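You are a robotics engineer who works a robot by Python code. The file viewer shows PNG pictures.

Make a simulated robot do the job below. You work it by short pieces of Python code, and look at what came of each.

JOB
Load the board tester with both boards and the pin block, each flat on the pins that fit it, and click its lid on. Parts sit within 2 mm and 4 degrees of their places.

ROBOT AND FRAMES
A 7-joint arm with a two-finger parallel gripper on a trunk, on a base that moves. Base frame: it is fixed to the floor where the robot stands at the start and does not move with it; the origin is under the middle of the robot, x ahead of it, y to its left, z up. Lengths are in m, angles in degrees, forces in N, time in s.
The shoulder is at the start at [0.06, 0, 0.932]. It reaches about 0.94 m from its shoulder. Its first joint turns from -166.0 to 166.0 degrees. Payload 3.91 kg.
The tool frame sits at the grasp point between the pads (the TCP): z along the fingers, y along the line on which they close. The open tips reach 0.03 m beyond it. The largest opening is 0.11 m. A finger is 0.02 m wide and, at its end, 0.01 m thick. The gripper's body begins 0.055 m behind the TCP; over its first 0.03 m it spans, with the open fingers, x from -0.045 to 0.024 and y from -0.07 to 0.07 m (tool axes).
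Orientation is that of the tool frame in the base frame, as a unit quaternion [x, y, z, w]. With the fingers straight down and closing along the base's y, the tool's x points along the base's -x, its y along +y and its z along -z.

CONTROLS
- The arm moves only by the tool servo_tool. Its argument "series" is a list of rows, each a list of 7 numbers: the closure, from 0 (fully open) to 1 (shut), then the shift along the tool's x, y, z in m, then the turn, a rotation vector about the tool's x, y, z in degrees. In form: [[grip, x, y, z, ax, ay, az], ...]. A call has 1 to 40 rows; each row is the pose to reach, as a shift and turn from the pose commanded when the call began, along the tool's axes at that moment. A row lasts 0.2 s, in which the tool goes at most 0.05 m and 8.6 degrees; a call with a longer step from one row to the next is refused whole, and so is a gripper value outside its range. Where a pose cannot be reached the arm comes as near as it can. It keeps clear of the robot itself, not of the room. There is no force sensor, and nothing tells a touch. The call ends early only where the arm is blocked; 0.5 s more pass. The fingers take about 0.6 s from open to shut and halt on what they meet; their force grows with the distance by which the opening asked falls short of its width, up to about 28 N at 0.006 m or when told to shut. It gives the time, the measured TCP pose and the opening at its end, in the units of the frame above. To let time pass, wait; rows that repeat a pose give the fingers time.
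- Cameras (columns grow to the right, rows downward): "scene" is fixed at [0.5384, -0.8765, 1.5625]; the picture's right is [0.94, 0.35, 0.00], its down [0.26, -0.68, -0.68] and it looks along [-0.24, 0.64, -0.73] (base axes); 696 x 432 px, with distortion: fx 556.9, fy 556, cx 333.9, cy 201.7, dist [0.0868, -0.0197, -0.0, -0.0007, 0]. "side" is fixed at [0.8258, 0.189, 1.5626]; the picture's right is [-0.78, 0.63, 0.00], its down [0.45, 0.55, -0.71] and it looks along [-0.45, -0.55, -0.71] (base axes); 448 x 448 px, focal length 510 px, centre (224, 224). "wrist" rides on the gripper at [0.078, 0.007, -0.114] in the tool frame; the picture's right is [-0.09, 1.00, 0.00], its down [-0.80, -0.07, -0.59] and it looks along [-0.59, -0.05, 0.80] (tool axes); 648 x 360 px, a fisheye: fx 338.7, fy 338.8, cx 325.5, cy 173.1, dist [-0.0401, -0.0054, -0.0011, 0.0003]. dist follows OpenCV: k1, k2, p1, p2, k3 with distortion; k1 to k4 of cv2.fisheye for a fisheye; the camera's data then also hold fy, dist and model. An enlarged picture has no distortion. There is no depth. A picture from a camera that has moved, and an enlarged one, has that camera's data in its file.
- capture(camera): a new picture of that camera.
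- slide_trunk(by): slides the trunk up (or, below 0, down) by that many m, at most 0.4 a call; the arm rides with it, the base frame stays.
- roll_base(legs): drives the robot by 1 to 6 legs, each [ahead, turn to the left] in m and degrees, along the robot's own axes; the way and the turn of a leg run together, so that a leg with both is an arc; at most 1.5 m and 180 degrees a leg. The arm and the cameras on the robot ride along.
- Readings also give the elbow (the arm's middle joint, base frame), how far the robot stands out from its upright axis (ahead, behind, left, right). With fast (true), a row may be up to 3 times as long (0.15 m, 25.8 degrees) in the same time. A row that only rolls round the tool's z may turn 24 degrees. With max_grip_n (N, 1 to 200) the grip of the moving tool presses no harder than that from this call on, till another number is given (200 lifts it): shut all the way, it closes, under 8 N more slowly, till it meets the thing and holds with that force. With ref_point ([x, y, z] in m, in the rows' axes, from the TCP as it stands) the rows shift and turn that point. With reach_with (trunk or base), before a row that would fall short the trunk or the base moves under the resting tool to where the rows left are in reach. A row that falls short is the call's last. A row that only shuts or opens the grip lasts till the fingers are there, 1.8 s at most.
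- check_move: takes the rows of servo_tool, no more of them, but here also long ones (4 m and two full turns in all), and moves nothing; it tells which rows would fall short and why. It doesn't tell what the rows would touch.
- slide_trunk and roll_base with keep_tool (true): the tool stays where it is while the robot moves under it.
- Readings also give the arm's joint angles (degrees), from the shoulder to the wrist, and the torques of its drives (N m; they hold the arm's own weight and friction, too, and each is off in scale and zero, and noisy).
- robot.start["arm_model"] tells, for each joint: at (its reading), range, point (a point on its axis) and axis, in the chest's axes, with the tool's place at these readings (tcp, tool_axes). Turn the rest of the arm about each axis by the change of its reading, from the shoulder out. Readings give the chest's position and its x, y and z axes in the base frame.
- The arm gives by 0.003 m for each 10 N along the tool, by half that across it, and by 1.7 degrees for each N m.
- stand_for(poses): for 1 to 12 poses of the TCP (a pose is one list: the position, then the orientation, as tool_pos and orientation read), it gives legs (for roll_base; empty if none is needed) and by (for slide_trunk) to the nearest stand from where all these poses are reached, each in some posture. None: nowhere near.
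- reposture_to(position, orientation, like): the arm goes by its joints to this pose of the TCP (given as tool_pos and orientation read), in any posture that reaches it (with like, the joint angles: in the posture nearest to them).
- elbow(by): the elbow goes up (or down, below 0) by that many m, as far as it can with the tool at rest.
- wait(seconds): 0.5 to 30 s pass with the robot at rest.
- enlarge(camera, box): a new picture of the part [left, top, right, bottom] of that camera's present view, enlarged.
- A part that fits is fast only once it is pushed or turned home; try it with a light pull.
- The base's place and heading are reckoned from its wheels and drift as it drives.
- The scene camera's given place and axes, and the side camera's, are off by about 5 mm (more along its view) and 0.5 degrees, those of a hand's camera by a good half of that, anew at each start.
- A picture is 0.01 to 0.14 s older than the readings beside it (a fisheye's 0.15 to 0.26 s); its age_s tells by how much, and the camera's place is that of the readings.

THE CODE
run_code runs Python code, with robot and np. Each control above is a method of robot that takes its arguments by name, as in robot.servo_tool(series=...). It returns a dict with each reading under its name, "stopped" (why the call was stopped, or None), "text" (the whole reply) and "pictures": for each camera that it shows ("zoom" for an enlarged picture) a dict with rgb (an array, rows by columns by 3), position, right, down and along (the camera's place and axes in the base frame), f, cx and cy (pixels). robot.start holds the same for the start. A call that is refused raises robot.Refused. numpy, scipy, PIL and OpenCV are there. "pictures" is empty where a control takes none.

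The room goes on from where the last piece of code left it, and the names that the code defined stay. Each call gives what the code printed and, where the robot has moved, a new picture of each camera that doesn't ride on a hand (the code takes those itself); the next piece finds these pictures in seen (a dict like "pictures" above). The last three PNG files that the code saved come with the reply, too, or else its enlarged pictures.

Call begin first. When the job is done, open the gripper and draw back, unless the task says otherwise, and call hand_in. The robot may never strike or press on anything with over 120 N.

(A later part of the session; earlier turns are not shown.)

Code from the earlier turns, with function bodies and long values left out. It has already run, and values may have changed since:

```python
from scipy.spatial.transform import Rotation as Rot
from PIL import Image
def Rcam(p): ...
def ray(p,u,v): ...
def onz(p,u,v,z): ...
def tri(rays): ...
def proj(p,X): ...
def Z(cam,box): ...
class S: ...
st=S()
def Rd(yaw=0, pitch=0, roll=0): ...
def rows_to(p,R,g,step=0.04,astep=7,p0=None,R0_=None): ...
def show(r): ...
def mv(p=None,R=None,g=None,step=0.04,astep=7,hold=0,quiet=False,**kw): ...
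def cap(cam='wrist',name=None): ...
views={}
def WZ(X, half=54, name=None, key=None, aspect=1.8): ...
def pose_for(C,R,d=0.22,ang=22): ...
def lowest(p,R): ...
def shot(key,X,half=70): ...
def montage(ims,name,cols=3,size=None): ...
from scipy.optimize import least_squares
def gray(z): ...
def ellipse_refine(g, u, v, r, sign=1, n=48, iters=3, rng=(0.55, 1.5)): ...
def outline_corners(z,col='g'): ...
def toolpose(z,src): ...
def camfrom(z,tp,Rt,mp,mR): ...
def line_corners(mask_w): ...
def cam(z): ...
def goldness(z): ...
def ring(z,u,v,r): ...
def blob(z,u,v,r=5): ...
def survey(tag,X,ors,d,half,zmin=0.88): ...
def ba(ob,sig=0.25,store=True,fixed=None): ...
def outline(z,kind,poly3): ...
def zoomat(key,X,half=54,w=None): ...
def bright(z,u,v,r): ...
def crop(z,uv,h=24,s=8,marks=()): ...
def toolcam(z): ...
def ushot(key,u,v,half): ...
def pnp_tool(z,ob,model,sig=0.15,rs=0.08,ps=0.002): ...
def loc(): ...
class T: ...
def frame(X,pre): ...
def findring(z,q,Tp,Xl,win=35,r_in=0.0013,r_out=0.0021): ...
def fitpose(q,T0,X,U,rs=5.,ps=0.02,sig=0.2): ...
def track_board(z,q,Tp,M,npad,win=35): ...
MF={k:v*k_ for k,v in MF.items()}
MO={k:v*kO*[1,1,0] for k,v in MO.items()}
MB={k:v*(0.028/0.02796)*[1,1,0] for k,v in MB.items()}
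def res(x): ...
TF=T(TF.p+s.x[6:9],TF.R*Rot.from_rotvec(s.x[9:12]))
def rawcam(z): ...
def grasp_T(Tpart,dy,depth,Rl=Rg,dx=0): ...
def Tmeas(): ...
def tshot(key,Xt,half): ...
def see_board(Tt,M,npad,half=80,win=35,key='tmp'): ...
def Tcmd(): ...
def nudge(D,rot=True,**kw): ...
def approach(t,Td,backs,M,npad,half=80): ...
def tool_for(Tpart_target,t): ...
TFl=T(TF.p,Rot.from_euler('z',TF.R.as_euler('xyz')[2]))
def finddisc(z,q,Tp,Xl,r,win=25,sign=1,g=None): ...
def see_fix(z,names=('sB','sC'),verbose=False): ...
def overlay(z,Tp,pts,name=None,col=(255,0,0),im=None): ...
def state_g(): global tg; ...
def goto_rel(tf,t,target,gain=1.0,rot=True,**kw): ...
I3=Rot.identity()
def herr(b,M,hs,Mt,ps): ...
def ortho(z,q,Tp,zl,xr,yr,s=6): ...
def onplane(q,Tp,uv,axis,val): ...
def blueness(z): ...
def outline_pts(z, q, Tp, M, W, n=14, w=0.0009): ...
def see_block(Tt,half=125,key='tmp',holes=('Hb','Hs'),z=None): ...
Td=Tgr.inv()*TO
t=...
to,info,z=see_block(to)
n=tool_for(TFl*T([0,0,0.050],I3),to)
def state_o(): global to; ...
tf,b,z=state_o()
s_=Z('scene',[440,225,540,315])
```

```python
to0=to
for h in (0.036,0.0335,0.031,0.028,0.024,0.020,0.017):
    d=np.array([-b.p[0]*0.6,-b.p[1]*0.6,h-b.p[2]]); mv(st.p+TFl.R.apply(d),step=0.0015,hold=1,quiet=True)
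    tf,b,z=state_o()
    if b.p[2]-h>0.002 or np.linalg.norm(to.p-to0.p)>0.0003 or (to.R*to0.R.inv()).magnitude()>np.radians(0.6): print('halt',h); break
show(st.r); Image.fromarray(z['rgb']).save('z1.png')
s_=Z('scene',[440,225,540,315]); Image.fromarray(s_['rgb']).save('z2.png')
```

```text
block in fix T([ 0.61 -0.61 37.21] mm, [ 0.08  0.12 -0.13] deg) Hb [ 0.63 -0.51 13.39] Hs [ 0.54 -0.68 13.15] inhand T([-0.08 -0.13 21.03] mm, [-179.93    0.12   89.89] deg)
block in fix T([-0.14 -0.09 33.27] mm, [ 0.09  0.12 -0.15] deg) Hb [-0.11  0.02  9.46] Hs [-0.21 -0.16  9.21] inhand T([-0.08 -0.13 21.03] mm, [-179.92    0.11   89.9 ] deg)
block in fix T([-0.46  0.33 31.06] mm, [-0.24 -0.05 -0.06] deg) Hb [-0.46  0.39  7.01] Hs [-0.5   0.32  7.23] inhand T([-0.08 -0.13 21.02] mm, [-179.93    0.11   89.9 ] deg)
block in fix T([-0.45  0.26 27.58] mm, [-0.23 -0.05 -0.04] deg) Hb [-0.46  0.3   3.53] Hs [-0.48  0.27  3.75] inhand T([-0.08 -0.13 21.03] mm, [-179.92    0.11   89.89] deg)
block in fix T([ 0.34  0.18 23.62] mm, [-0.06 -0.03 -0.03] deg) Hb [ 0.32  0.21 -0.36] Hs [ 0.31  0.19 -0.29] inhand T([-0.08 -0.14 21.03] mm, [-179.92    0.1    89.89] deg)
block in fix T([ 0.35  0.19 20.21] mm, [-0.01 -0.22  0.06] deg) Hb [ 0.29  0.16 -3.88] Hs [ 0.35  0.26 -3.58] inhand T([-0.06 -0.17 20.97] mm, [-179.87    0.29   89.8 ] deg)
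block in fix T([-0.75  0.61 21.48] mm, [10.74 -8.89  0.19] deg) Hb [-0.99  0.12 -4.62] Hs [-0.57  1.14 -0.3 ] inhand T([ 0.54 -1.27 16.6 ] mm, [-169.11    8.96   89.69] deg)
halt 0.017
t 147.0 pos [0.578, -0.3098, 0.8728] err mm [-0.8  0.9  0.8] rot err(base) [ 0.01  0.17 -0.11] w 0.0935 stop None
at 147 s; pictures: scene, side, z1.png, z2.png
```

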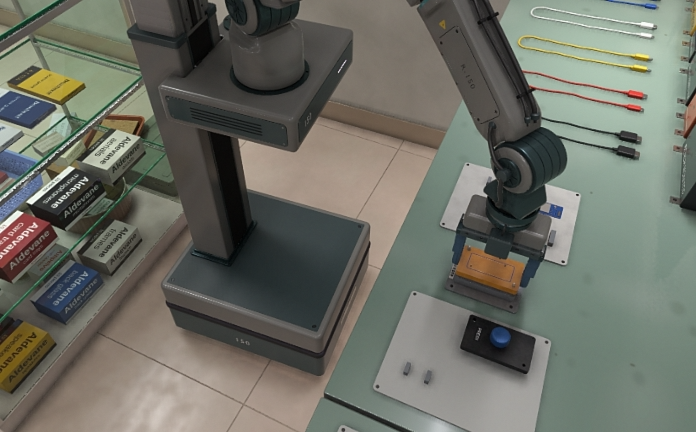

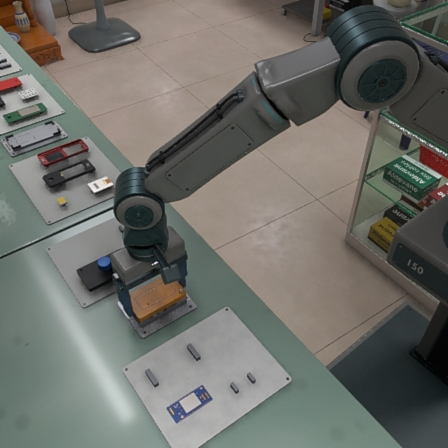

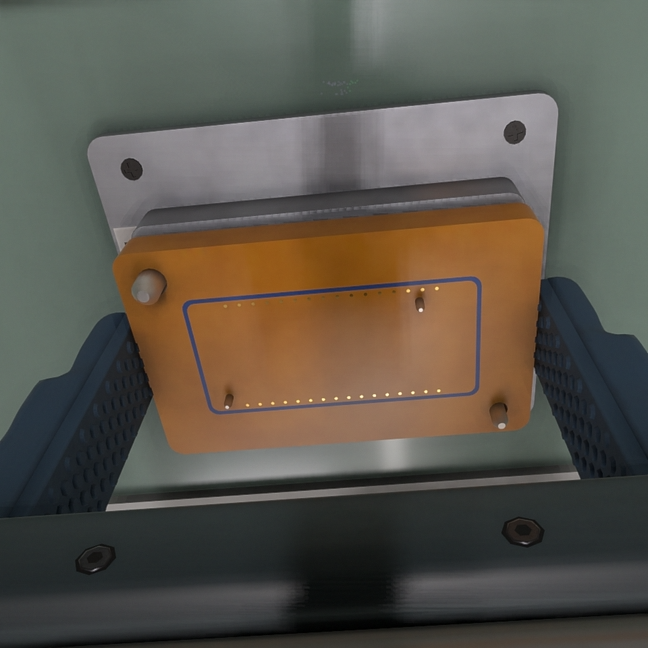

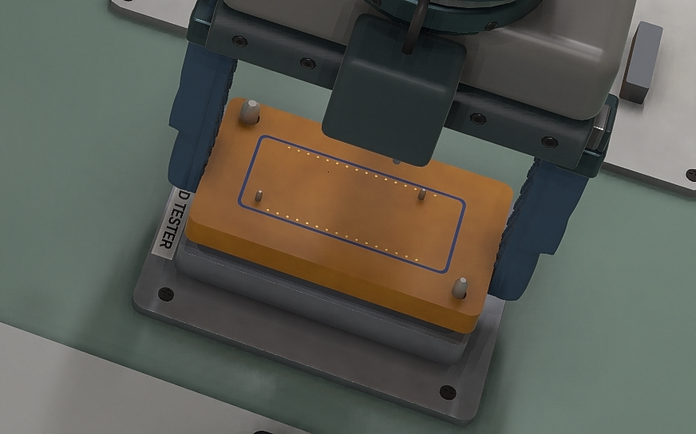

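```python
def fit_outline(z,t,ws=(0.0016,0.001,0.0009),rs=2.0):
    q=toolcam(z); W=blueness(z); tp=t
    for w in ws:
        L_=outline_pts(z,q,t,MO,W,w=w); A=np.array([l[0] for l in L_]);B_=np.array([l[1] for l in L_]);P=np.array([l[2] for l in L_]); t0=t
        def res(e):
            tt=T(t0.p+e[:3],t0.R*Rot.from_rotvec(e[3:])); a=proj(q,tt(A)); b=proj(q,tt(B_)); d=b-a; d/=np.linalg.norm(d,axis=1)[:,None]
            return np.r_[((P-a)[:,0]*d[:,1]-(P-a)[:,1]*d[:,0])/0.2,(tt.R*tp.R.inv()).as_rotvec(degrees=True)/rs]
        s=least_squares(res,np.zeros(6),x_scale=1e-3,loss='soft_l1'); t=T(t0.p+s.x[:3],t0.R*Rot.from_rotvec(s.x[3:]))
    return t,dict(n=len(L_),e=round(float(np.median(np.abs(s.fun))*0.2),3))
to=to0
def state_o():
    global to
    z=tshot('tmp',[0.014,0,0.03],135); tf=see_fix(z)
    to,info=fit_outline(z,to); b=tf.inv()*to
    print('block in fix',b,'inhand',to,info)
    return tf,b,z
tf,b,z=state_o()
for i in range(5):
    zb=b.p[2]; mv(st.p+TFl.R.apply([-b.p[0]*0.4,-b.p[1]*0.4,-0.0015]),step=0.001,hold=1,quiet=True)
    tf,b,z=state_o(); print(st.p[2],st.r['tool_pos'],st.r['joint torques'])
    lag=(TF.p[2]+b.p[2]+to.p[2])-st.p[2]; print('lag',lag)
    if lag>0.003 or np.linalg.norm(to.p-to0.p)>0.0004: break
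Image.fromarray(z['rgb']).save('z1.png')
s_=Z('scene',[440,225,540,315]); Image.fromarray(s_['rgb']).save('z2.png')
```

```text
block in fix T([ 0.37 -0.01 17.07] mm, [-0.05 -0.1  -0.01] deg) inhand T([-0.07 -0.15 21.01] mm, [-179.9     0.16   89.86] deg) {'n': 56, 'e': 0.01}
block in fix T([ 0.37 -0.17 15.02] mm, [-0.04 -0.09 -0.02] deg) inhand T([-0.07 -0.15 21.01] mm, [-179.89    0.16   89.87] deg) {'n': 56, 'e': 0.008}
0.8705048447758982 [0.5786, -0.3105, 0.8717] [-0.11, -23.12, -0.32, -7.32, 0.06, -0.06, -0.03]
lag 0.0005685339228791442
block in fix T([ 0.36 -0.25 14.25] mm, [-0.05 -0.1  -0.01] deg) inhand T([-0.08 -0.14 21.01] mm, [-179.9     0.16   89.86] deg) {'n': 56, 'e': 0.008}
0.8690048447758982 [0.5788, -0.3112, 0.8693] [-0.45, -23.53, -0.27, -7.31, 0.04, 0.06, 0.02]
lag 0.0013035326063243202
block in fix T([ 0.3  -0.07 13.06] mm, [-0.21 -0.1  -0.01] deg) inhand T([-0.08 -0.15 21.02] mm, [-179.9     0.16   89.86] deg) {'n': 56, 'e': 0.009}
0.8675048447758983 [0.5785, -0.3109, 0.8678] [-0.71, -23.5, 0.05, -6.84, 0.13, 0.2, 0.0]
lag 0.00161850415829079
block in fix T([-0.43  0.09 10.94] mm, [-0.05 -0.09  0.01] deg) inhand T([-0.07 -0.14 21.01] mm, [-179.9     0.16   89.87] deg) {'n': 56, 'e': 0.006}
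0.8660048447758983 [0.578, -0.3093, 0.8656] [-0.79, -23.36, -0.44, -7.4, 0.01, 0.12, 0.01]
lag 0.0009905967614960431
block in fix T([-0.06  0.22 10.01] mm, [-0.06 -0.09 -0.  ] deg) inhand T([-0.07 -0.14 21.01] mm, [-179.91    0.16   89.87] deg) {'n': 56, 'e': 0.01}
0.8645048447758984 [0.5781, -0.3094, 0.8652] [0.1, -22.65, 0.03, -6.49, 0.08, 0.17, 0.01]
lag 0.0015603731101712093
at 151 s; pictures: scene, side, z1.png, z2.png
```

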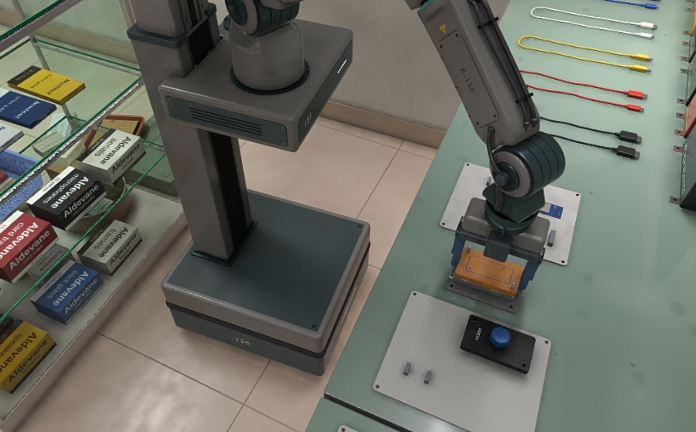

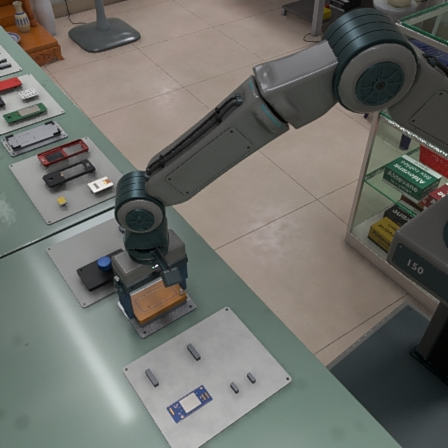

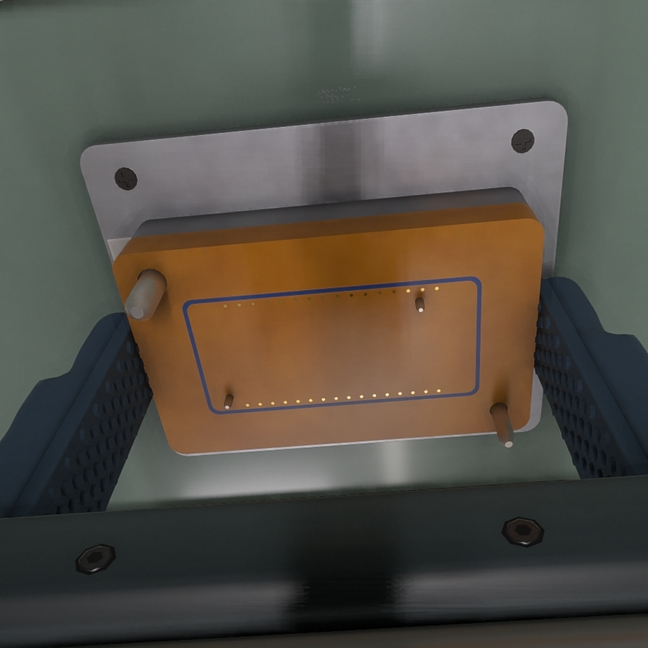

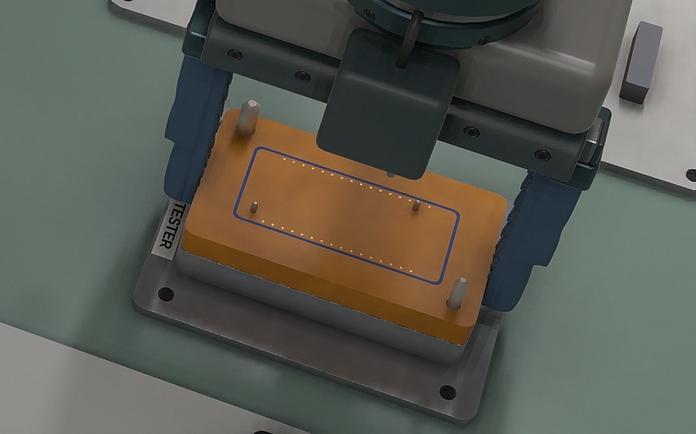

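```python
mv(st.p+[0,0,-0.0012],hold=2,quiet=True); tf,b,z=state_o()
mv(st.p+[0,0,0.0008],g=0.0,hold=3)
mv(st.p+[0,0,0.005],step=0.0025); mv(st.p+[0,0,0.055],step=0.012,hold=1)
TOs=T([0,0,0.010],I3)
po={}
for i,o in enumerate([(-93.5,0,0),(-93.5,18,0),(-93.5,-20,0)]):
    R=Rd(*o); p=pose_for(TF.p+[0,0,0.01],R,d=0.205)
    if lowest(p,R)<0.875: p[2]+=0.875-lowest(p,R)
    mv(p,R,hold=2); z=shot('tmp',TF.p+[0,0.01,0],125); tf=see_fix(z)
    z=shot('op%d'%i,TF.p+[0,0,0.01],75); t,info=fit_outline(z,tf*TOs); po['op%d'%i]=t; print(tf.inv()*t,info)
ims=[]
for k,t in po.items():
    for X in ([-0.028,-0.011,0.004],[0.0203,0.011,0.004]):
        m=proj(toolcam(views[k]),t(np.array([X,[X[0],X[1],0]]))); ims.append(crop(views[k],m[0],24,7,m))
montage(ims,'m.png',2)
s_=Z('scene',[440,225,540,315]); Image.fromarray(s_['rgb']).save('z2.png')
```

```text
block in fix T([-0.05  0.2   9.83] mm, [ 0.11 -0.08  0.01] deg) inhand T([-0.08 -0.14 21.01] mm, [-179.9     0.16   89.87] deg) {'n': 56, 'e': 0.009}
t 152.6 pos [0.5787, -0.3099, 0.8637] err mm [ 0.3  0.6 -0.4] rot err(base) [ 0.18  0.17 -0.19] w 0.11 stop None
t 153.4 pos [0.5789, -0.31, 0.8704] err mm [0.5 0.5 1.3] rot err(base) [ 0.18  0.17 -0.19] w 0.11 stop None
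t 154.8 pos [0.5789, -0.3083, 0.9263] err mm [0.5 2.2 2.2] rot err(base) [ 0.18  0.17 -0.19] w 0.11 stop None
t 155.5 pos [0.578, -0.3111, 0.9224] err mm [-0.4  0.2  1.3] rot err(base) [ 0.    0.16 -0.15] w 0.11 stop None
T([-0.08  0.16  9.91] mm, [ 0.07 -0.03  0.01] deg) {'n': 56, 'e': 0.012}
t 156.6 pos [0.578, -0.3335, 0.9182] err mm [1.1 1.2 1.2] rot err(base) [-0.09 -0.11  0.04] w 0.11 stop None
T([-0.18  0.13  9.62] mm, [ 0.2  -0.24  0.  ] deg) {'n': 56, 'e': 0.02}
t 158.4 pos [0.5798, -0.2857, 0.9175] err mm [-0.1 -0.5  0.6] rot err(base) [-0.13 -0.06 -0.11] w 0.11 stop None
T([-0.02  0.27 10.05] mm, [-0.06 -0.04  0.03] deg) {'n': 56, 'e': 0.011}
at 158 s; pictures: scene, side, m.png, z2.png
```

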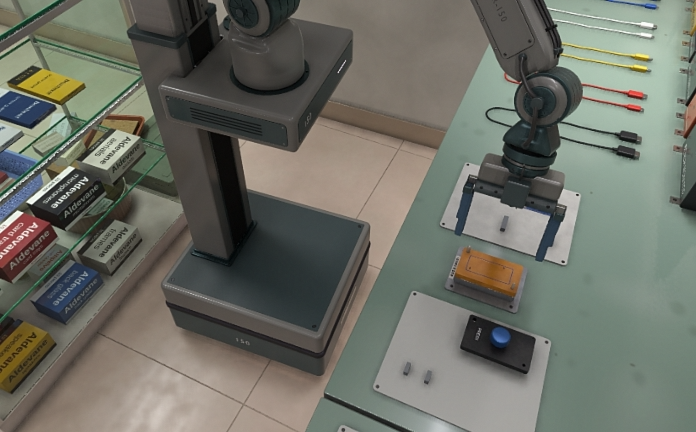

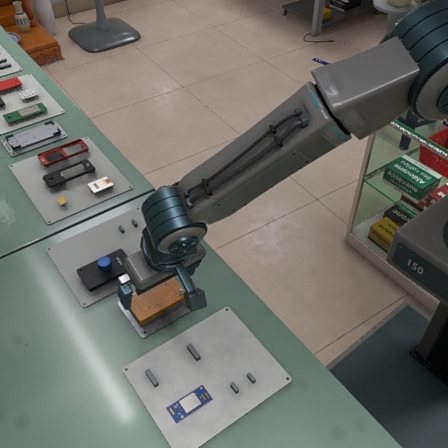

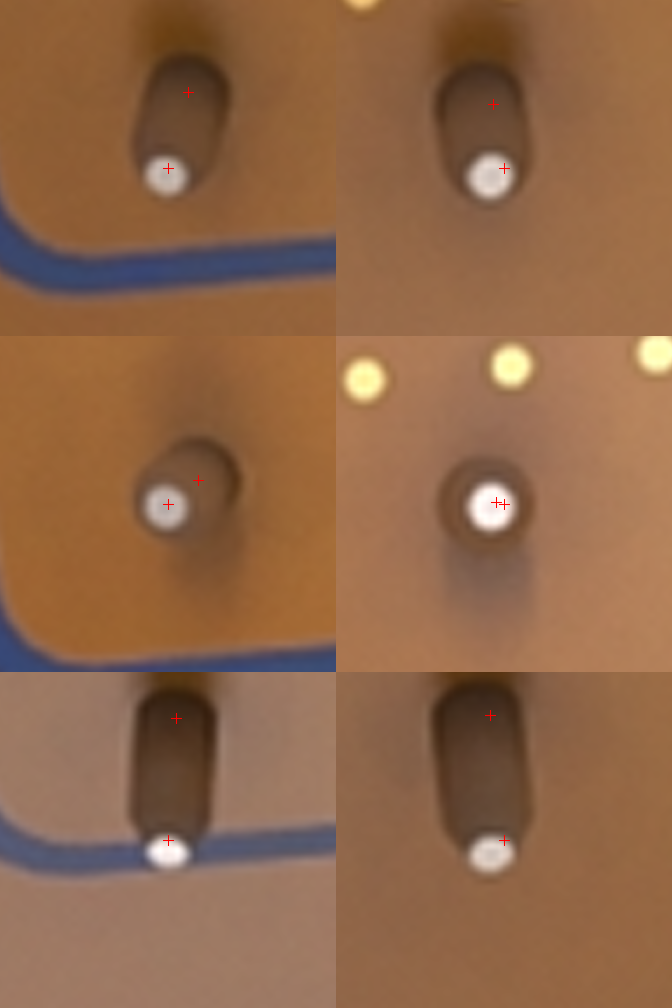

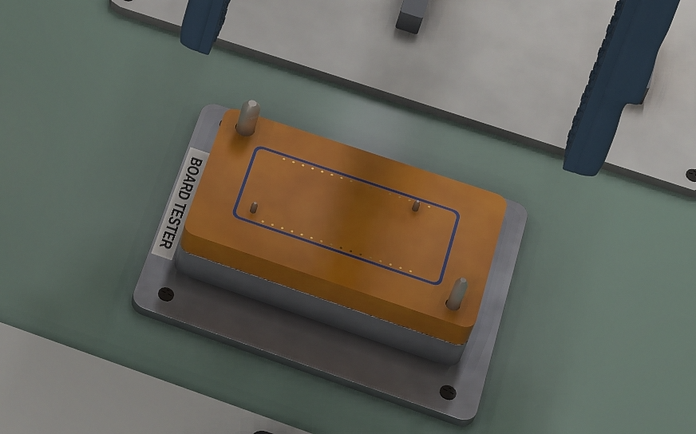

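```python
MO['t1']=np.array([-0.02802,-0.01101,0.0043]); MO['t2']=np.array([0.020,0.01099,0.0043])
kB=np.linalg.norm(MO['t1']-MO['t2'])/np.linalg.norm(MB['h1']-MB['h2']); MB={k:v*kB for k,v in MB.items()}
sh=(MO['t1']+MO['t2']-MB['h1']-MB['h2'])/2*[1,1,0]; MB={k:v+sh for k,v in MB.items()}; print(kB,{k:(v*1000).round(2) for k,v in MB.items()})
TB=T([0.6425,-0.1251,0.8244],Rot.from_euler('z',-4.2,degrees=True))
Tgr=grasp_T(TB,0,0.0012); Td=Tgr.inv()*TB; hov=Tgr*T([0,0,-0.03],I3)
mv([0.61,-0.22,0.93],hov.R,g=0.28); mv(hov.p,hov.R,step=0.02,hold=2)
t,info,z=see_board(Tmeas().inv()*TB,MB,37,95); print(t,info,Tmeas()*t)
for back in (0.010,0.003):
    Tw=T([0,0,back],I3)*Td; nudge(t*Tw.inv(),rot=False,step=0.005,hold=2,quiet=True)
    t,info,z=see_board(Tw,MB,37,90); print(back,t,info)
Image.fromarray(z['rgb']).save('z1.png')
```

```text
0.9938289229793126 {'h1': array([-28.02, -11.  ,   0.  ]), 'h2': array([20.  , 10.98,  0.  ]), 'pA': array([-29.02, -14.09,   0.  ]), 'pB': array([-29.03,  14.07,   0.  ]), 'pC': array([28.61, 14.09,  0.  ]), 'pD': array([ 28.62, -14.11,   0.  ])}
t 159.4 pos [0.6099, -0.2179, 0.9309] err mm [-0.1  2.1  0.9] rot err(base) [-0.23  0.25 -0.26] w 0.079 stop None
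t 161.0 pos [0.643, -0.1248, 0.8849] err mm [0.5 0.3 1.7] rot err(base) [-0.23  0.25 -0.26] w 0.079 stop None
T([ 5.03  0.9  60.07] mm, [-179.87    0.11   90.1 ] deg) {'e': np.float64(0.033), 'n': 74, 'ring': [96, 70], 'rres': np.float64(0.1)} T([ 644.02 -120.1   824.8 ] mm, [-0.13  0.13 -4.56] deg)
0.01 T([ 7.33  1.37 25.51] mm, [179.92   0.22  83.69] deg) {'e': np.float64(0.243), 'n': 13, 'ring': [0, 23], 'rres': np.float64(0.58)}
0.003 T([-6.85  1.16 50.32] mm, [178.58  -0.72  88.86] deg) {'e': np.float64(0.16), 'n': 5, 'ring': [0, 36], 'rres': np.float64(0.19)}
at 164 s; pictures: scene, side, z1.png
```

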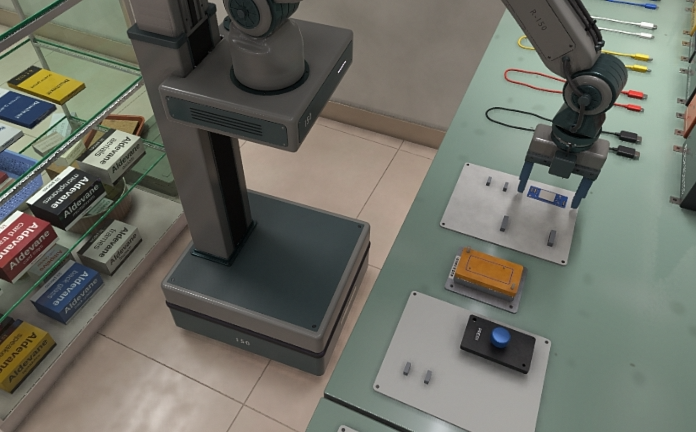

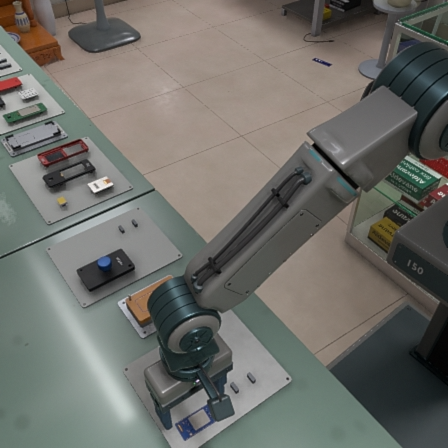

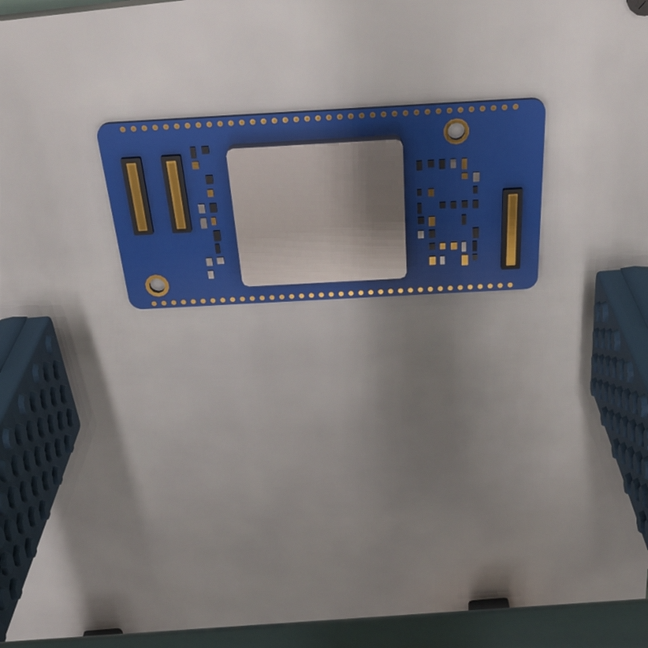

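```python
show(st.r); print(st.p, st.r['joint torques'])
q=toolcam(z); 
def rough(z,uvs,M,T0):
    return fitpose(toolcam(z),T0,np.array([M['h1'],M['h2']]),np.array(uvs,float),rs=np.array([0.1,0.1,10]),ps=0.1)[0]
t=rough(z,[(157,286),(456,131)],MB,Td); t,info=track_board(z,q,t,MB,37); print(t,info,Tmeas()*t); TB=Tmeas()*t
mv(st.p+[0,0,0.02],step=0.007,hold=1)
for i in range(3):
    t,info,z=see_board(Tmeas().inv()*TB,MB,37,90); TB=Tmeas()*t; print(st.r['time'],t,info,TB)
    st.r=robot.wait(seconds=1.5)
Image.fromarray(z['rgb']).save('z1.png')
s_=Z('scene',[480,160,600,260]); Image.fromarray(s_['rgb']).save('z2.png')
```

```text
t 163.8 pos [0.6453, -0.1125, 0.869] err mm [-0.2  0.5  0.8] rot err(base) [-0.07  0.25 -0.26] w 0.079 stop None
[ 0.6455 -0.113   0.8682] [-0.08, -23.3, -0.4, -7.02, 0.03, 0.09, -0.01]
T([16.35  1.3  44.86] mm, [-179.94    0.09   91.83] deg) {'e': np.float64(0.033), 'n': 74, 'ring': [92, 72], 'rres': np.float64(0.09)} T([647.68 -96.36 824.11] mm, [-0.04  0.15 -6.29] deg)
t 164.7 pos [0.6471, -0.1137, 0.8886] err mm [ 1.6 -0.7  0.4] rot err(base) [-0.07  0.25 -0.26] w 0.079 stop None
164.7 T([17.38  0.68 61.59] mm, [-179.98    0.07   91.84] deg) {'e': np.float64(0.032), 'n': 74, 'ring': [87, 70], 'rres': np.float64(0.09)} T([648.87 -96.5  826.98] mm, [-0.07  0.17 -6.3 ] deg)
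166.2 T([17.53  0.58 64.19] mm, [-179.98    0.11   91.83] deg) {'e': np.float64(0.028), 'n': 74, 'ring': [81, 64], 'rres': np.float64(0.08)} T([648.87 -96.45 824.29] mm, [-0.07  0.13 -6.28] deg)
167.7 T([17.53  0.58 64.19] mm, [-179.98    0.11   91.83] deg) {'e': np.float64(0.029), 'n': 74, 'ring': [78, 63], 'rres': np.float64(0.07)} T([648.87 -96.45 824.28] mm, [-0.08  0.13 -6.28] deg)
at 169 s; pictures: scene, side, z1.png, z2.png
```

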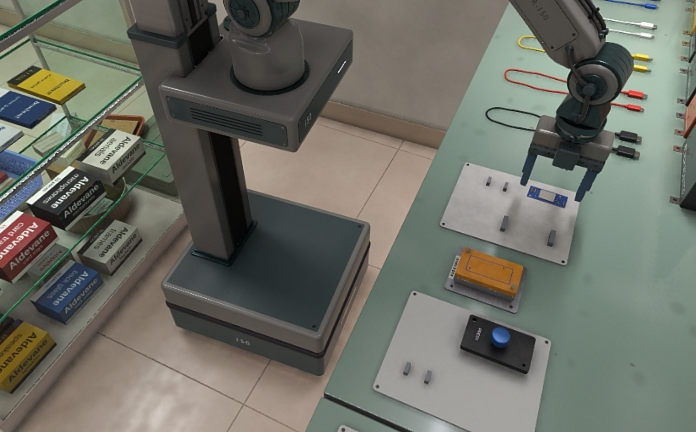

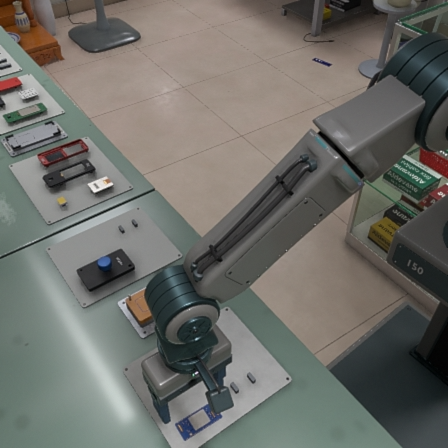

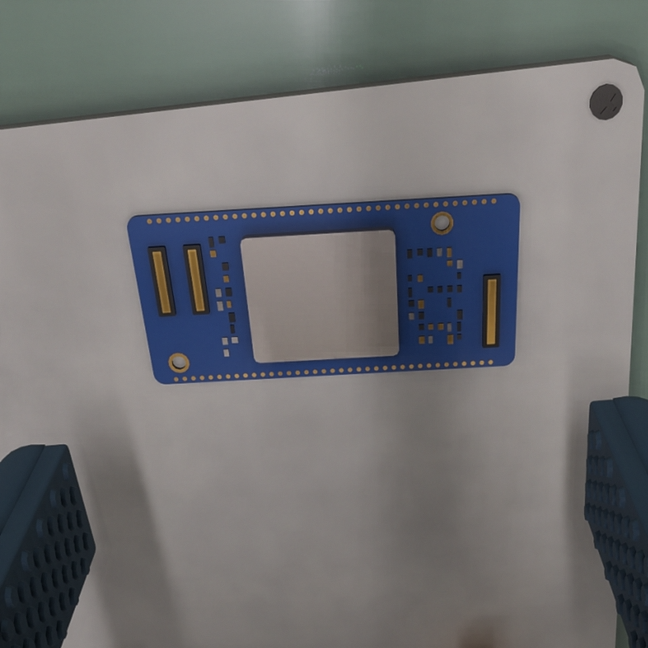

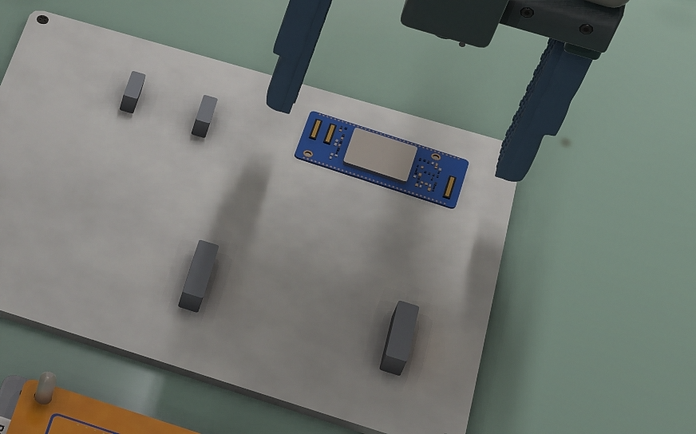

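```python
Tgr=grasp_T(TB,0,0.0012); hov=Tgr*T([0,0,-0.02],I3)
mv(hov.p,hov.R,step=0.01,hold=3,g=0.31)
t,info,z=see_board(Tmeas().inv()*TB,MB,37,90); print(t,info,Tmeas()*t); assert info['n']>50
for back in (0.008,0.003):
    Tw=T([0,0,back],I3)*Td; nudge(t*Tw.inv(),rot=False,step=0.004,hold=3,quiet=True)
    t,info,z=see_board(Tw,MB,37,90); print(back,t,info); assert info['n']>50
Image.fromarray(z['rgb']).save('z1.png')
```

```text
t 170.4 pos [0.6503, -0.0975, 0.8735] err mm [ 1.3 -1.1  0.4] rot err(base) [-0.17  0.12 -0.04] w 0.0762 stop None
T([ 1.13 -1.92 49.42] mm, [-179.87    0.05   89.9 ] deg) {'e': np.float64(0.028), 'n': 74, 'ring': [91, 58], 'rres': np.float64(0.07)} T([648.3  -96.36 824.08] mm, [-0.12  0.18 -6.23] deg)
0.008 T([-1.22 -0.06 36.88] mm, [-179.85    0.04   89.93] deg) {'e': np.float64(0.03), 'n': 74, 'ring': [81, 75], 'rres': np.float64(0.07)}
0.003 T([ 0.15  0.53 32.03] mm, [-179.88    0.06   89.91] deg) {'e': np.float64(0.032), 'n': 74, 'ring': [89, 80], 'rres': np.float64(0.07)}
at 173 s; pictures: scene, side, z1.png
```

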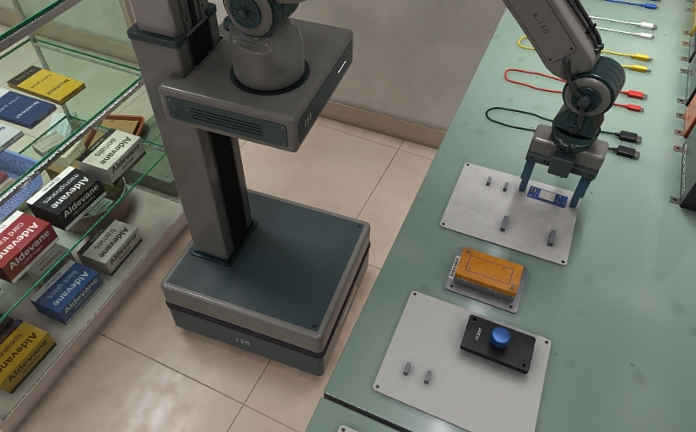

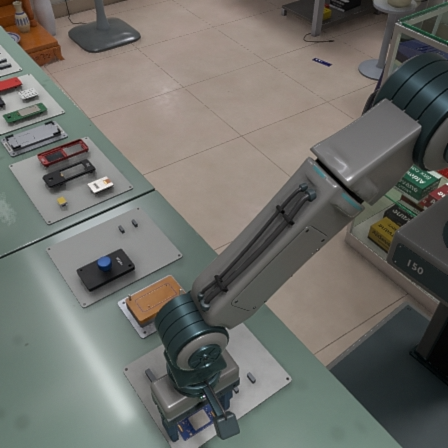

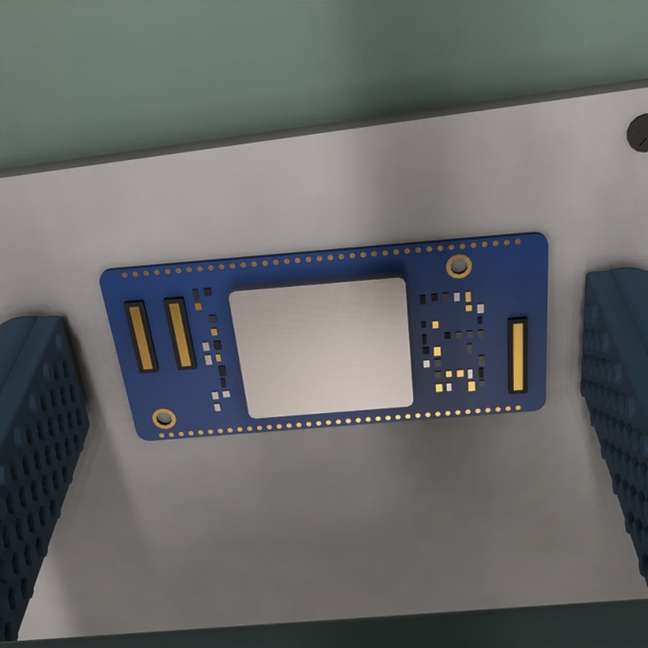

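```python
mv(g=0.355,hold=2,quiet=True)
for i in range(6):
    zp=t.p[2]
    nudge(T([0,t.p[1]*0.3,0.001],I3),hold=3,quiet=True)
    t,info,z=see_board(t,MB,37,90); print(round(st.p[2],4),st.r['tool_pos'],t,info['n'],st.r['joint torques'][1:4:2],st.r['grip_width']); assert info['n']>50
    if t.p[2]<0.0295 and zp-t.p[2]<0.00015: break
Image.fromarray(z['rgb']).save('z1.png')
```

```text
0.8544 [0.6469, -0.0957, 0.8556] T([ 0.01  0.25 32.01] mm, [-179.85    0.04   89.93] deg) 74 [-23.25, -6.56] 0.0712
0.8534 [0.6458, -0.0948, 0.8533] T([-0.96  0.83 30.19] mm, [-179.85    0.06   89.92] deg) 74 [-23.36, -6.83] 0.0712
0.8524 [0.6463, -0.0959, 0.8526] T([-0.47  0.84 30.05] mm, [-179.94   -0.09   90.01] deg) 74 [-21.89, -5.78] 0.0713
0.8514 [0.6464, -0.096, 0.8526] T([-0.44  0.75 30.04] mm, [179.97  -0.1   90.04] deg) 74 [-20.41, -5.96] 0.0711
0.8504 [0.6464, -0.096, 0.8526] T([-0.45  0.75 30.04] mm, [179.93  -0.11  90.04] deg) 74 [-19.51, -5.53] 0.0711
0.8494 [0.6464, -0.096, 0.8526] T([-0.44  0.75 30.03] mm, [179.93  -0.11  90.04] deg) 74 [-18.46, -5.24] 0.0711
at 179 s; pictures: scene, side, z1.png
```

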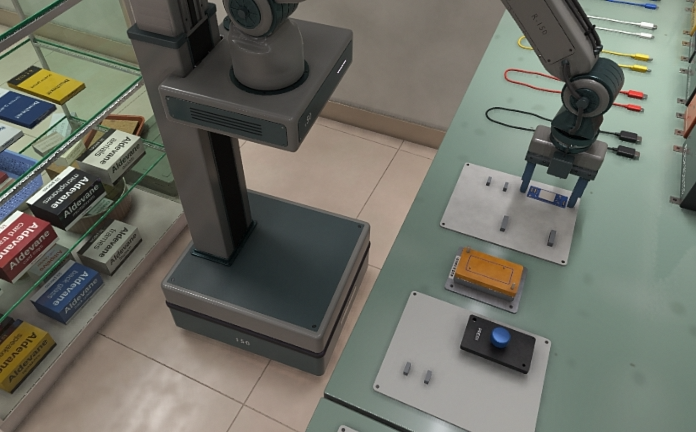

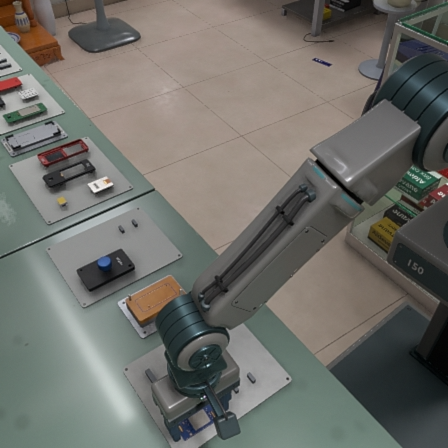

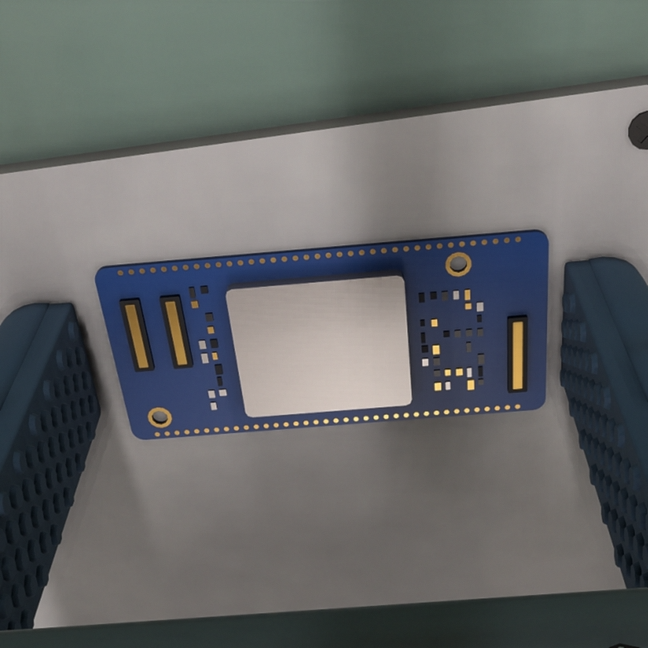

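```python
mv([st.p[0],st.p[1],0.8518],step=0.001,hold=3,quiet=True)
t,info,z=see_board(t,MB,37,90); print(t,info['n'],st.r['joint torques'][1:4:2])
r=mv(g=1.0,hold=3,max_grip_n=7); t,info,z=see_board(t,MB,37,90); print(t,info['n'],st.r['joint torques'][1:4:2])
r=mv(g=1.0,hold=3,max_grip_n=14); t,info,z=see_board(t,MB,37,90); print(t,info['n'],st.r['joint torques'][1:4:2])
Image.fromarray(z['rgb']).save('z1.png')
```

```text
T([-0.33  0.62 30.09] mm, [179.99  -0.05  90.12] deg) 74 [-21.49, -6.58]
t 182.3 pos [0.6482, -0.0966, 0.8543] err mm [ 0.1 -0.   2.5] rot err(base) [ 0.15 -0.06  0.12] w 0.0655 stop None
T([ 0.17 -0.11 29.98] mm, [179.91  -0.11  90.16] deg) 74 [-21.54, -6.13]
t 183.2 pos [0.6481, -0.0966, 0.8543] err mm [ 0.  -0.   2.5] rot err(base) [ 0.15 -0.06  0.12] w 0.0652 stop None
T([ 0.2  -0.06 29.85] mm, [179.89  -0.09  90.15] deg) 74 [-21.59, -5.93]
at 183 s; pictures: scene, side, z1.png
```

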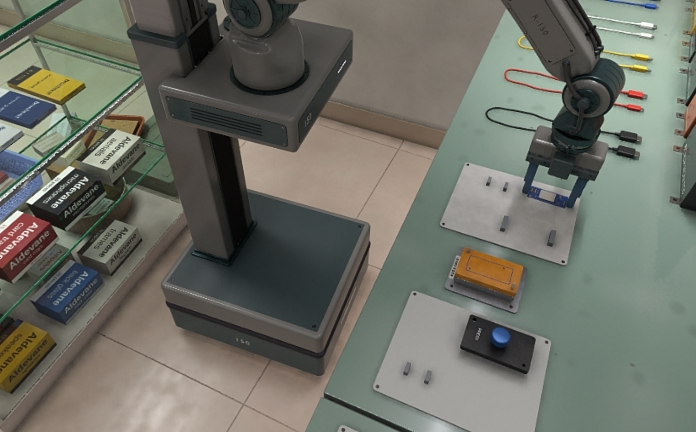

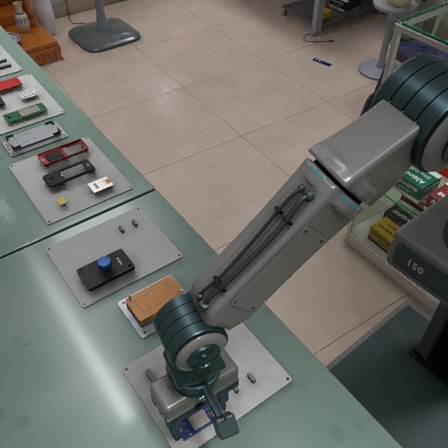

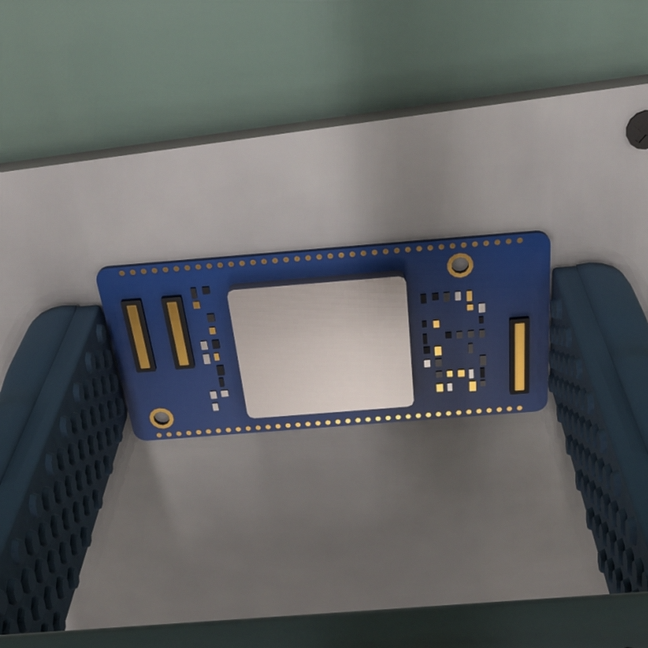

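```python
mv(st.p+[0,0,0.007],step=0.0015,hold=3); tb,info,z=see_board(t,MB,37,90); print(tb,info)
st.r=robot.wait(seconds=2); tb,info,z=see_board(tb,MB,37,90); print(tb,info,st.r['grip_width'])
Image.fromarray(z['rgb']).save('z1.png')
s_=Z('scene',[500,160,600,240]); Image.fromarray(s_['rgb']).save('z2.png')
```

```text
t 184.9 pos [0.6484, -0.0961, 0.86] err mm [0.3 0.5 1.2] rot err(base) [ 0.15 -0.06  0.12] w 0.0652 stop None
T([ 0.17 -0.11 29.97] mm, [179.92  -0.12  90.17] deg) {'e': np.float64(0.034), 'n': 74, 'ring': [91, 83], 'rres': np.float64(0.08)}
T([ 0.2  -0.05 29.84] mm, [179.9   -0.09  90.15] deg) {'e': np.float64(0.032), 'n': 74, 'ring': [90, 82], 'rres': np.float64(0.07)} 0.0652
at 187 s; pictures: scene, side, z1.png, z2.png
```

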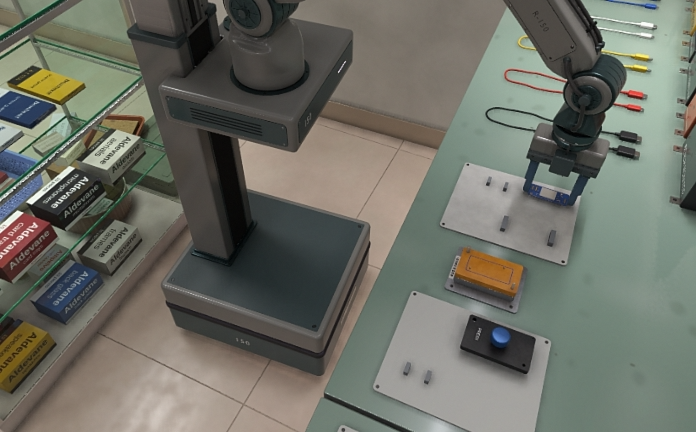

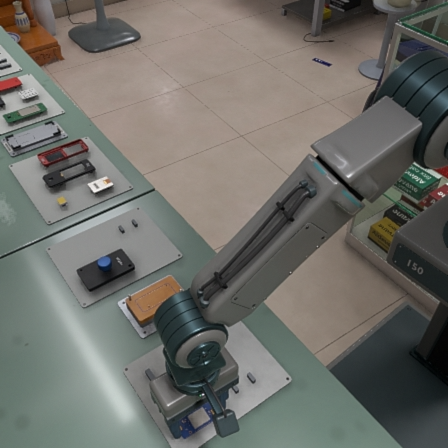

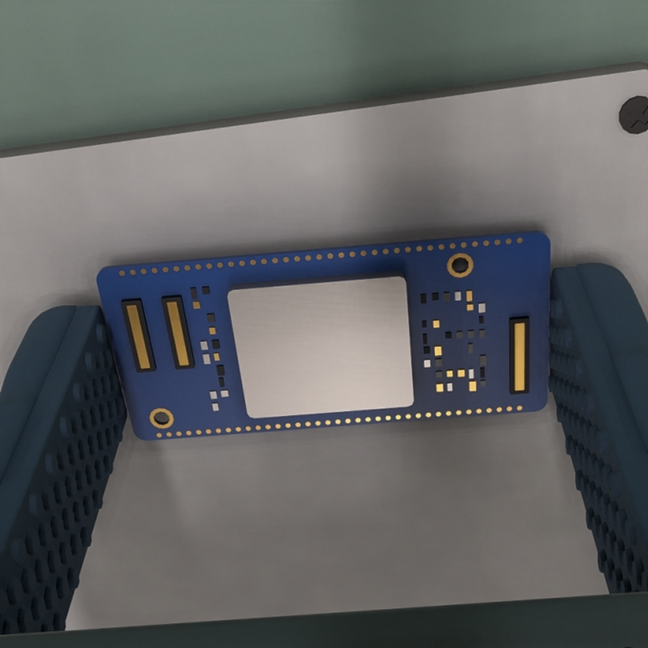

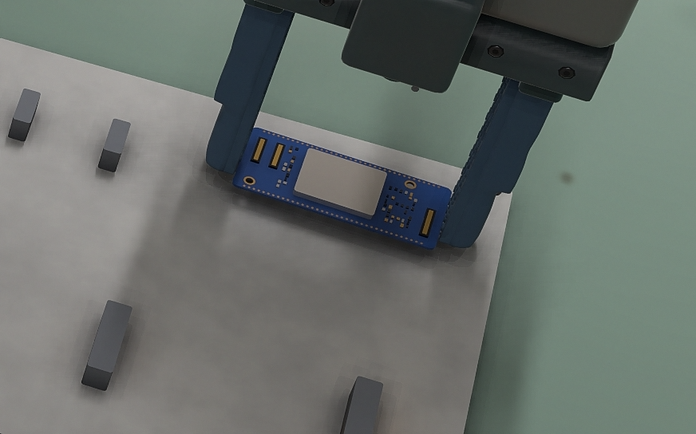

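```python
TOs=T([-0.00008,0.00017,0.0099],I3)
mv([st.p[0],st.p[1],0.915],step=0.01)
n=tool_for(TFl*TOs*T([0,0,0.04],I3),tb); mv(n.p,n.R,step=0.018,hold=3)
def state_b():
    global tb
    z=tshot('tmp',[0.016,0,0.035],125); tf=see_fix(z)*TOs
    tb,info,z2=see_board(tb,MB,37,90,key='tmp2'); assert info['n']>50
    b=tf.inv()*tb
    print('board on block',b,'h1',((b(MB['h1'])-MO['t1'])*1000).round(2),'h2',((b(MB['h2'])-MO['t2'])*1000).round(2),'inhand',tb)
    return tf,b,z,z2
tf,b,z,z2=state_b()
for h in (0.020,0.010):
    goto_rel(tf,tb,T([0,0,h],I3),rot=abs(b.R.as_euler('xyz',degrees=True)[2])>0.45,step=0.004,hold=3); tf,b,z,z2=state_b()
overlay(z2,tf,list(MO.values()),'z1.png')
```

```text
t 188.5 pos [0.6475, -0.0956, 0.9151] err mm [-0.6  1.   0.1] rot err(base) [ 0.15 -0.06  0.12] w 0.0652 stop None
t 191.8 pos [0.5773, -0.3097, 0.9149] err mm [-1.   0.5  0.1] rot err(base) [ 0.23  0.09 -0.22] w 0.0652 stop None
board on block T([-0.76  0.84 39.69] mm, [ 0.26  0.03 -0.17] deg) h1 [-0.8   0.93 35.36] h2 [-0.72  0.77 35.43] inhand T([ 0.16 -0.11 29.98] mm, [179.91  -0.11  90.16] deg)
board on block T([ 1.42 -0.13 20.74] mm, [ 0.24  0.02 -0.17] deg) h1 [ 1.38 -0.04 16.41] h2 [ 1.45 -0.19 16.48] inhand T([ 0.2  -0.06 29.84] mm, [179.89  -0.1   90.15] deg)
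board on block T([-0.55 -0.48 10.14] mm, [ 0.34 -0.05 -0.17] deg) h1 [-0.59 -0.39  5.75] h2 [-0.52 -0.55  5.92] inhand T([ 0.16 -0.11 29.98] mm, [179.91  -0.11  90.16] deg)
at 195 s; pictures: scene, side, z1.png
```

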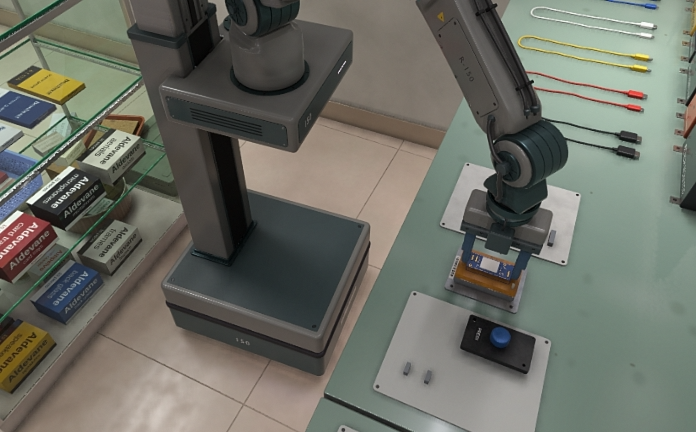

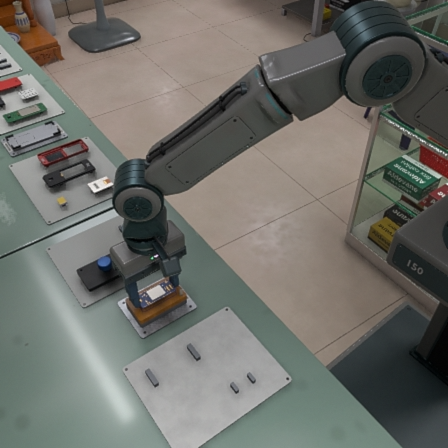

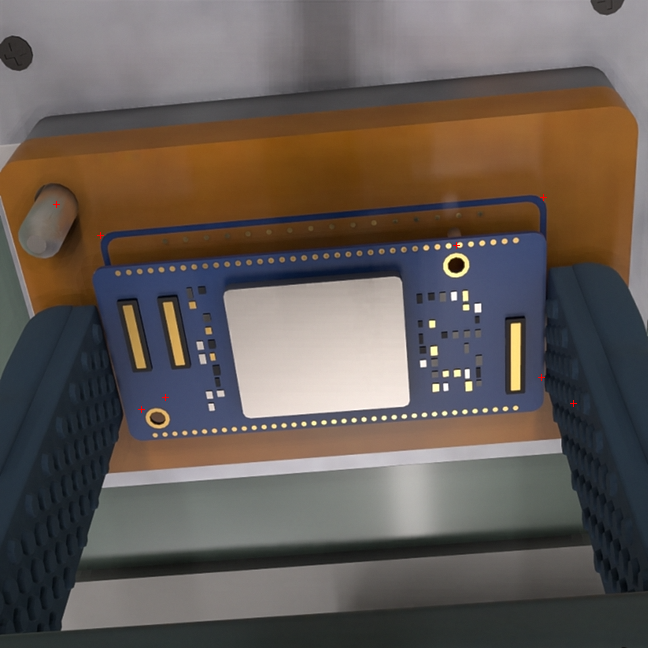

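```python
for it in range(10):
    e=herr(b,MB,('h1','h2'),MO,('t1','t2'))
    if e<0.00033 and b.p[2]<0.0076: break
    goto_rel(tf,tb,T([0,0,0.0070],I3),gain=0.55,rot=False,hold=3); tf,b,z,z2=state_b()
print(e); Image.fromarray(z2['rgb']).save('z1.png')
```

```text
board on block T([ 0.44 -0.07  8.34] mm, [ 0.24  0.02 -0.17] deg) h1 [0.41 0.02 4.01] h2 [ 0.48 -0.14  4.08] inhand T([ 0.2  -0.06 29.84] mm, [179.9   -0.1   90.15] deg)
board on block T([0.04 0.74 7.21] mm, [ 0.26  0.04 -0.18] deg) h1 [-0.    0.84  2.87] h2 [0.07 0.67 2.94] inhand T([ 0.17 -0.11 29.98] mm, [179.91  -0.11  90.16] deg)
board on block T([0.09 0.74 7.34] mm, [ 0.24  0.02 -0.18] deg) h1 [0.05 0.83 3.  ] h2 [0.13 0.67 3.08] inhand T([ 0.2  -0.06 29.84] mm, [179.89  -0.1   90.15] deg)
board on block T([-0.4  -0.62  7.04] mm, [ 0.25  0.04 -0.18] deg) h1 [-0.44 -0.52  2.7 ] h2 [-0.36 -0.69  2.77] inhand T([ 0.17 -0.11 29.98] mm, [179.91  -0.11  90.16] deg)
board on block T([-0.34 -0.6   7.21] mm, [ 0.24  0.02 -0.17] deg) h1 [-0.37 -0.51  2.87] h2 [-0.3  -0.66  2.95] inhand T([ 0.2  -0.06 29.85] mm, [179.9   -0.1   90.15] deg)
board on block T([-0.4  -0.64  7.07] mm, [ 0.26  0.04 -0.18] deg) h1 [-0.44 -0.54  2.74] h2 [-0.36 -0.71  2.81] inhand T([ 0.17 -0.11 29.98] mm, [179.91  -0.12  90.16] deg)
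board on block T([0.28 0.77 7.05] mm, [ 0.24  0.02 -0.18] deg) h1 [0.24 0.86 2.71] h2 [0.31 0.7  2.79] inhand T([ 0.2  -0.06 29.84] mm, [179.9   -0.1   90.15] deg)
board on block T([0.17 0.66 6.91] mm, [ 0.26  0.04 -0.18] deg) h1 [0.13 0.75 2.58] h2 [0.21 0.59 2.65] inhand T([ 0.17 -0.11 29.98] mm, [179.91  -0.11  90.16] deg)
board on block T([-0.8  -0.22  8.18] mm, [ 0.16 -0.06 -0.16] deg) h1 [-0.83 -0.14  3.81] h2 [-0.76 -0.29  3.93] inhand T([ 0.2  -0.06 29.85] mm, [179.9   -0.1   90.15] deg)
board on block T([-0.79 -0.3   6.55] mm, [ 0.25  0.04 -0.19] deg) h1 [-0.83 -0.2   2.22] h2 [-0.75 -0.37  2.28] inhand T([ 0.17 -0.11 29.98] mm, [179.91  -0.12  90.16] deg)
0.0008440714139529093
at 204 s; pictures: scene, side, z1.png
```

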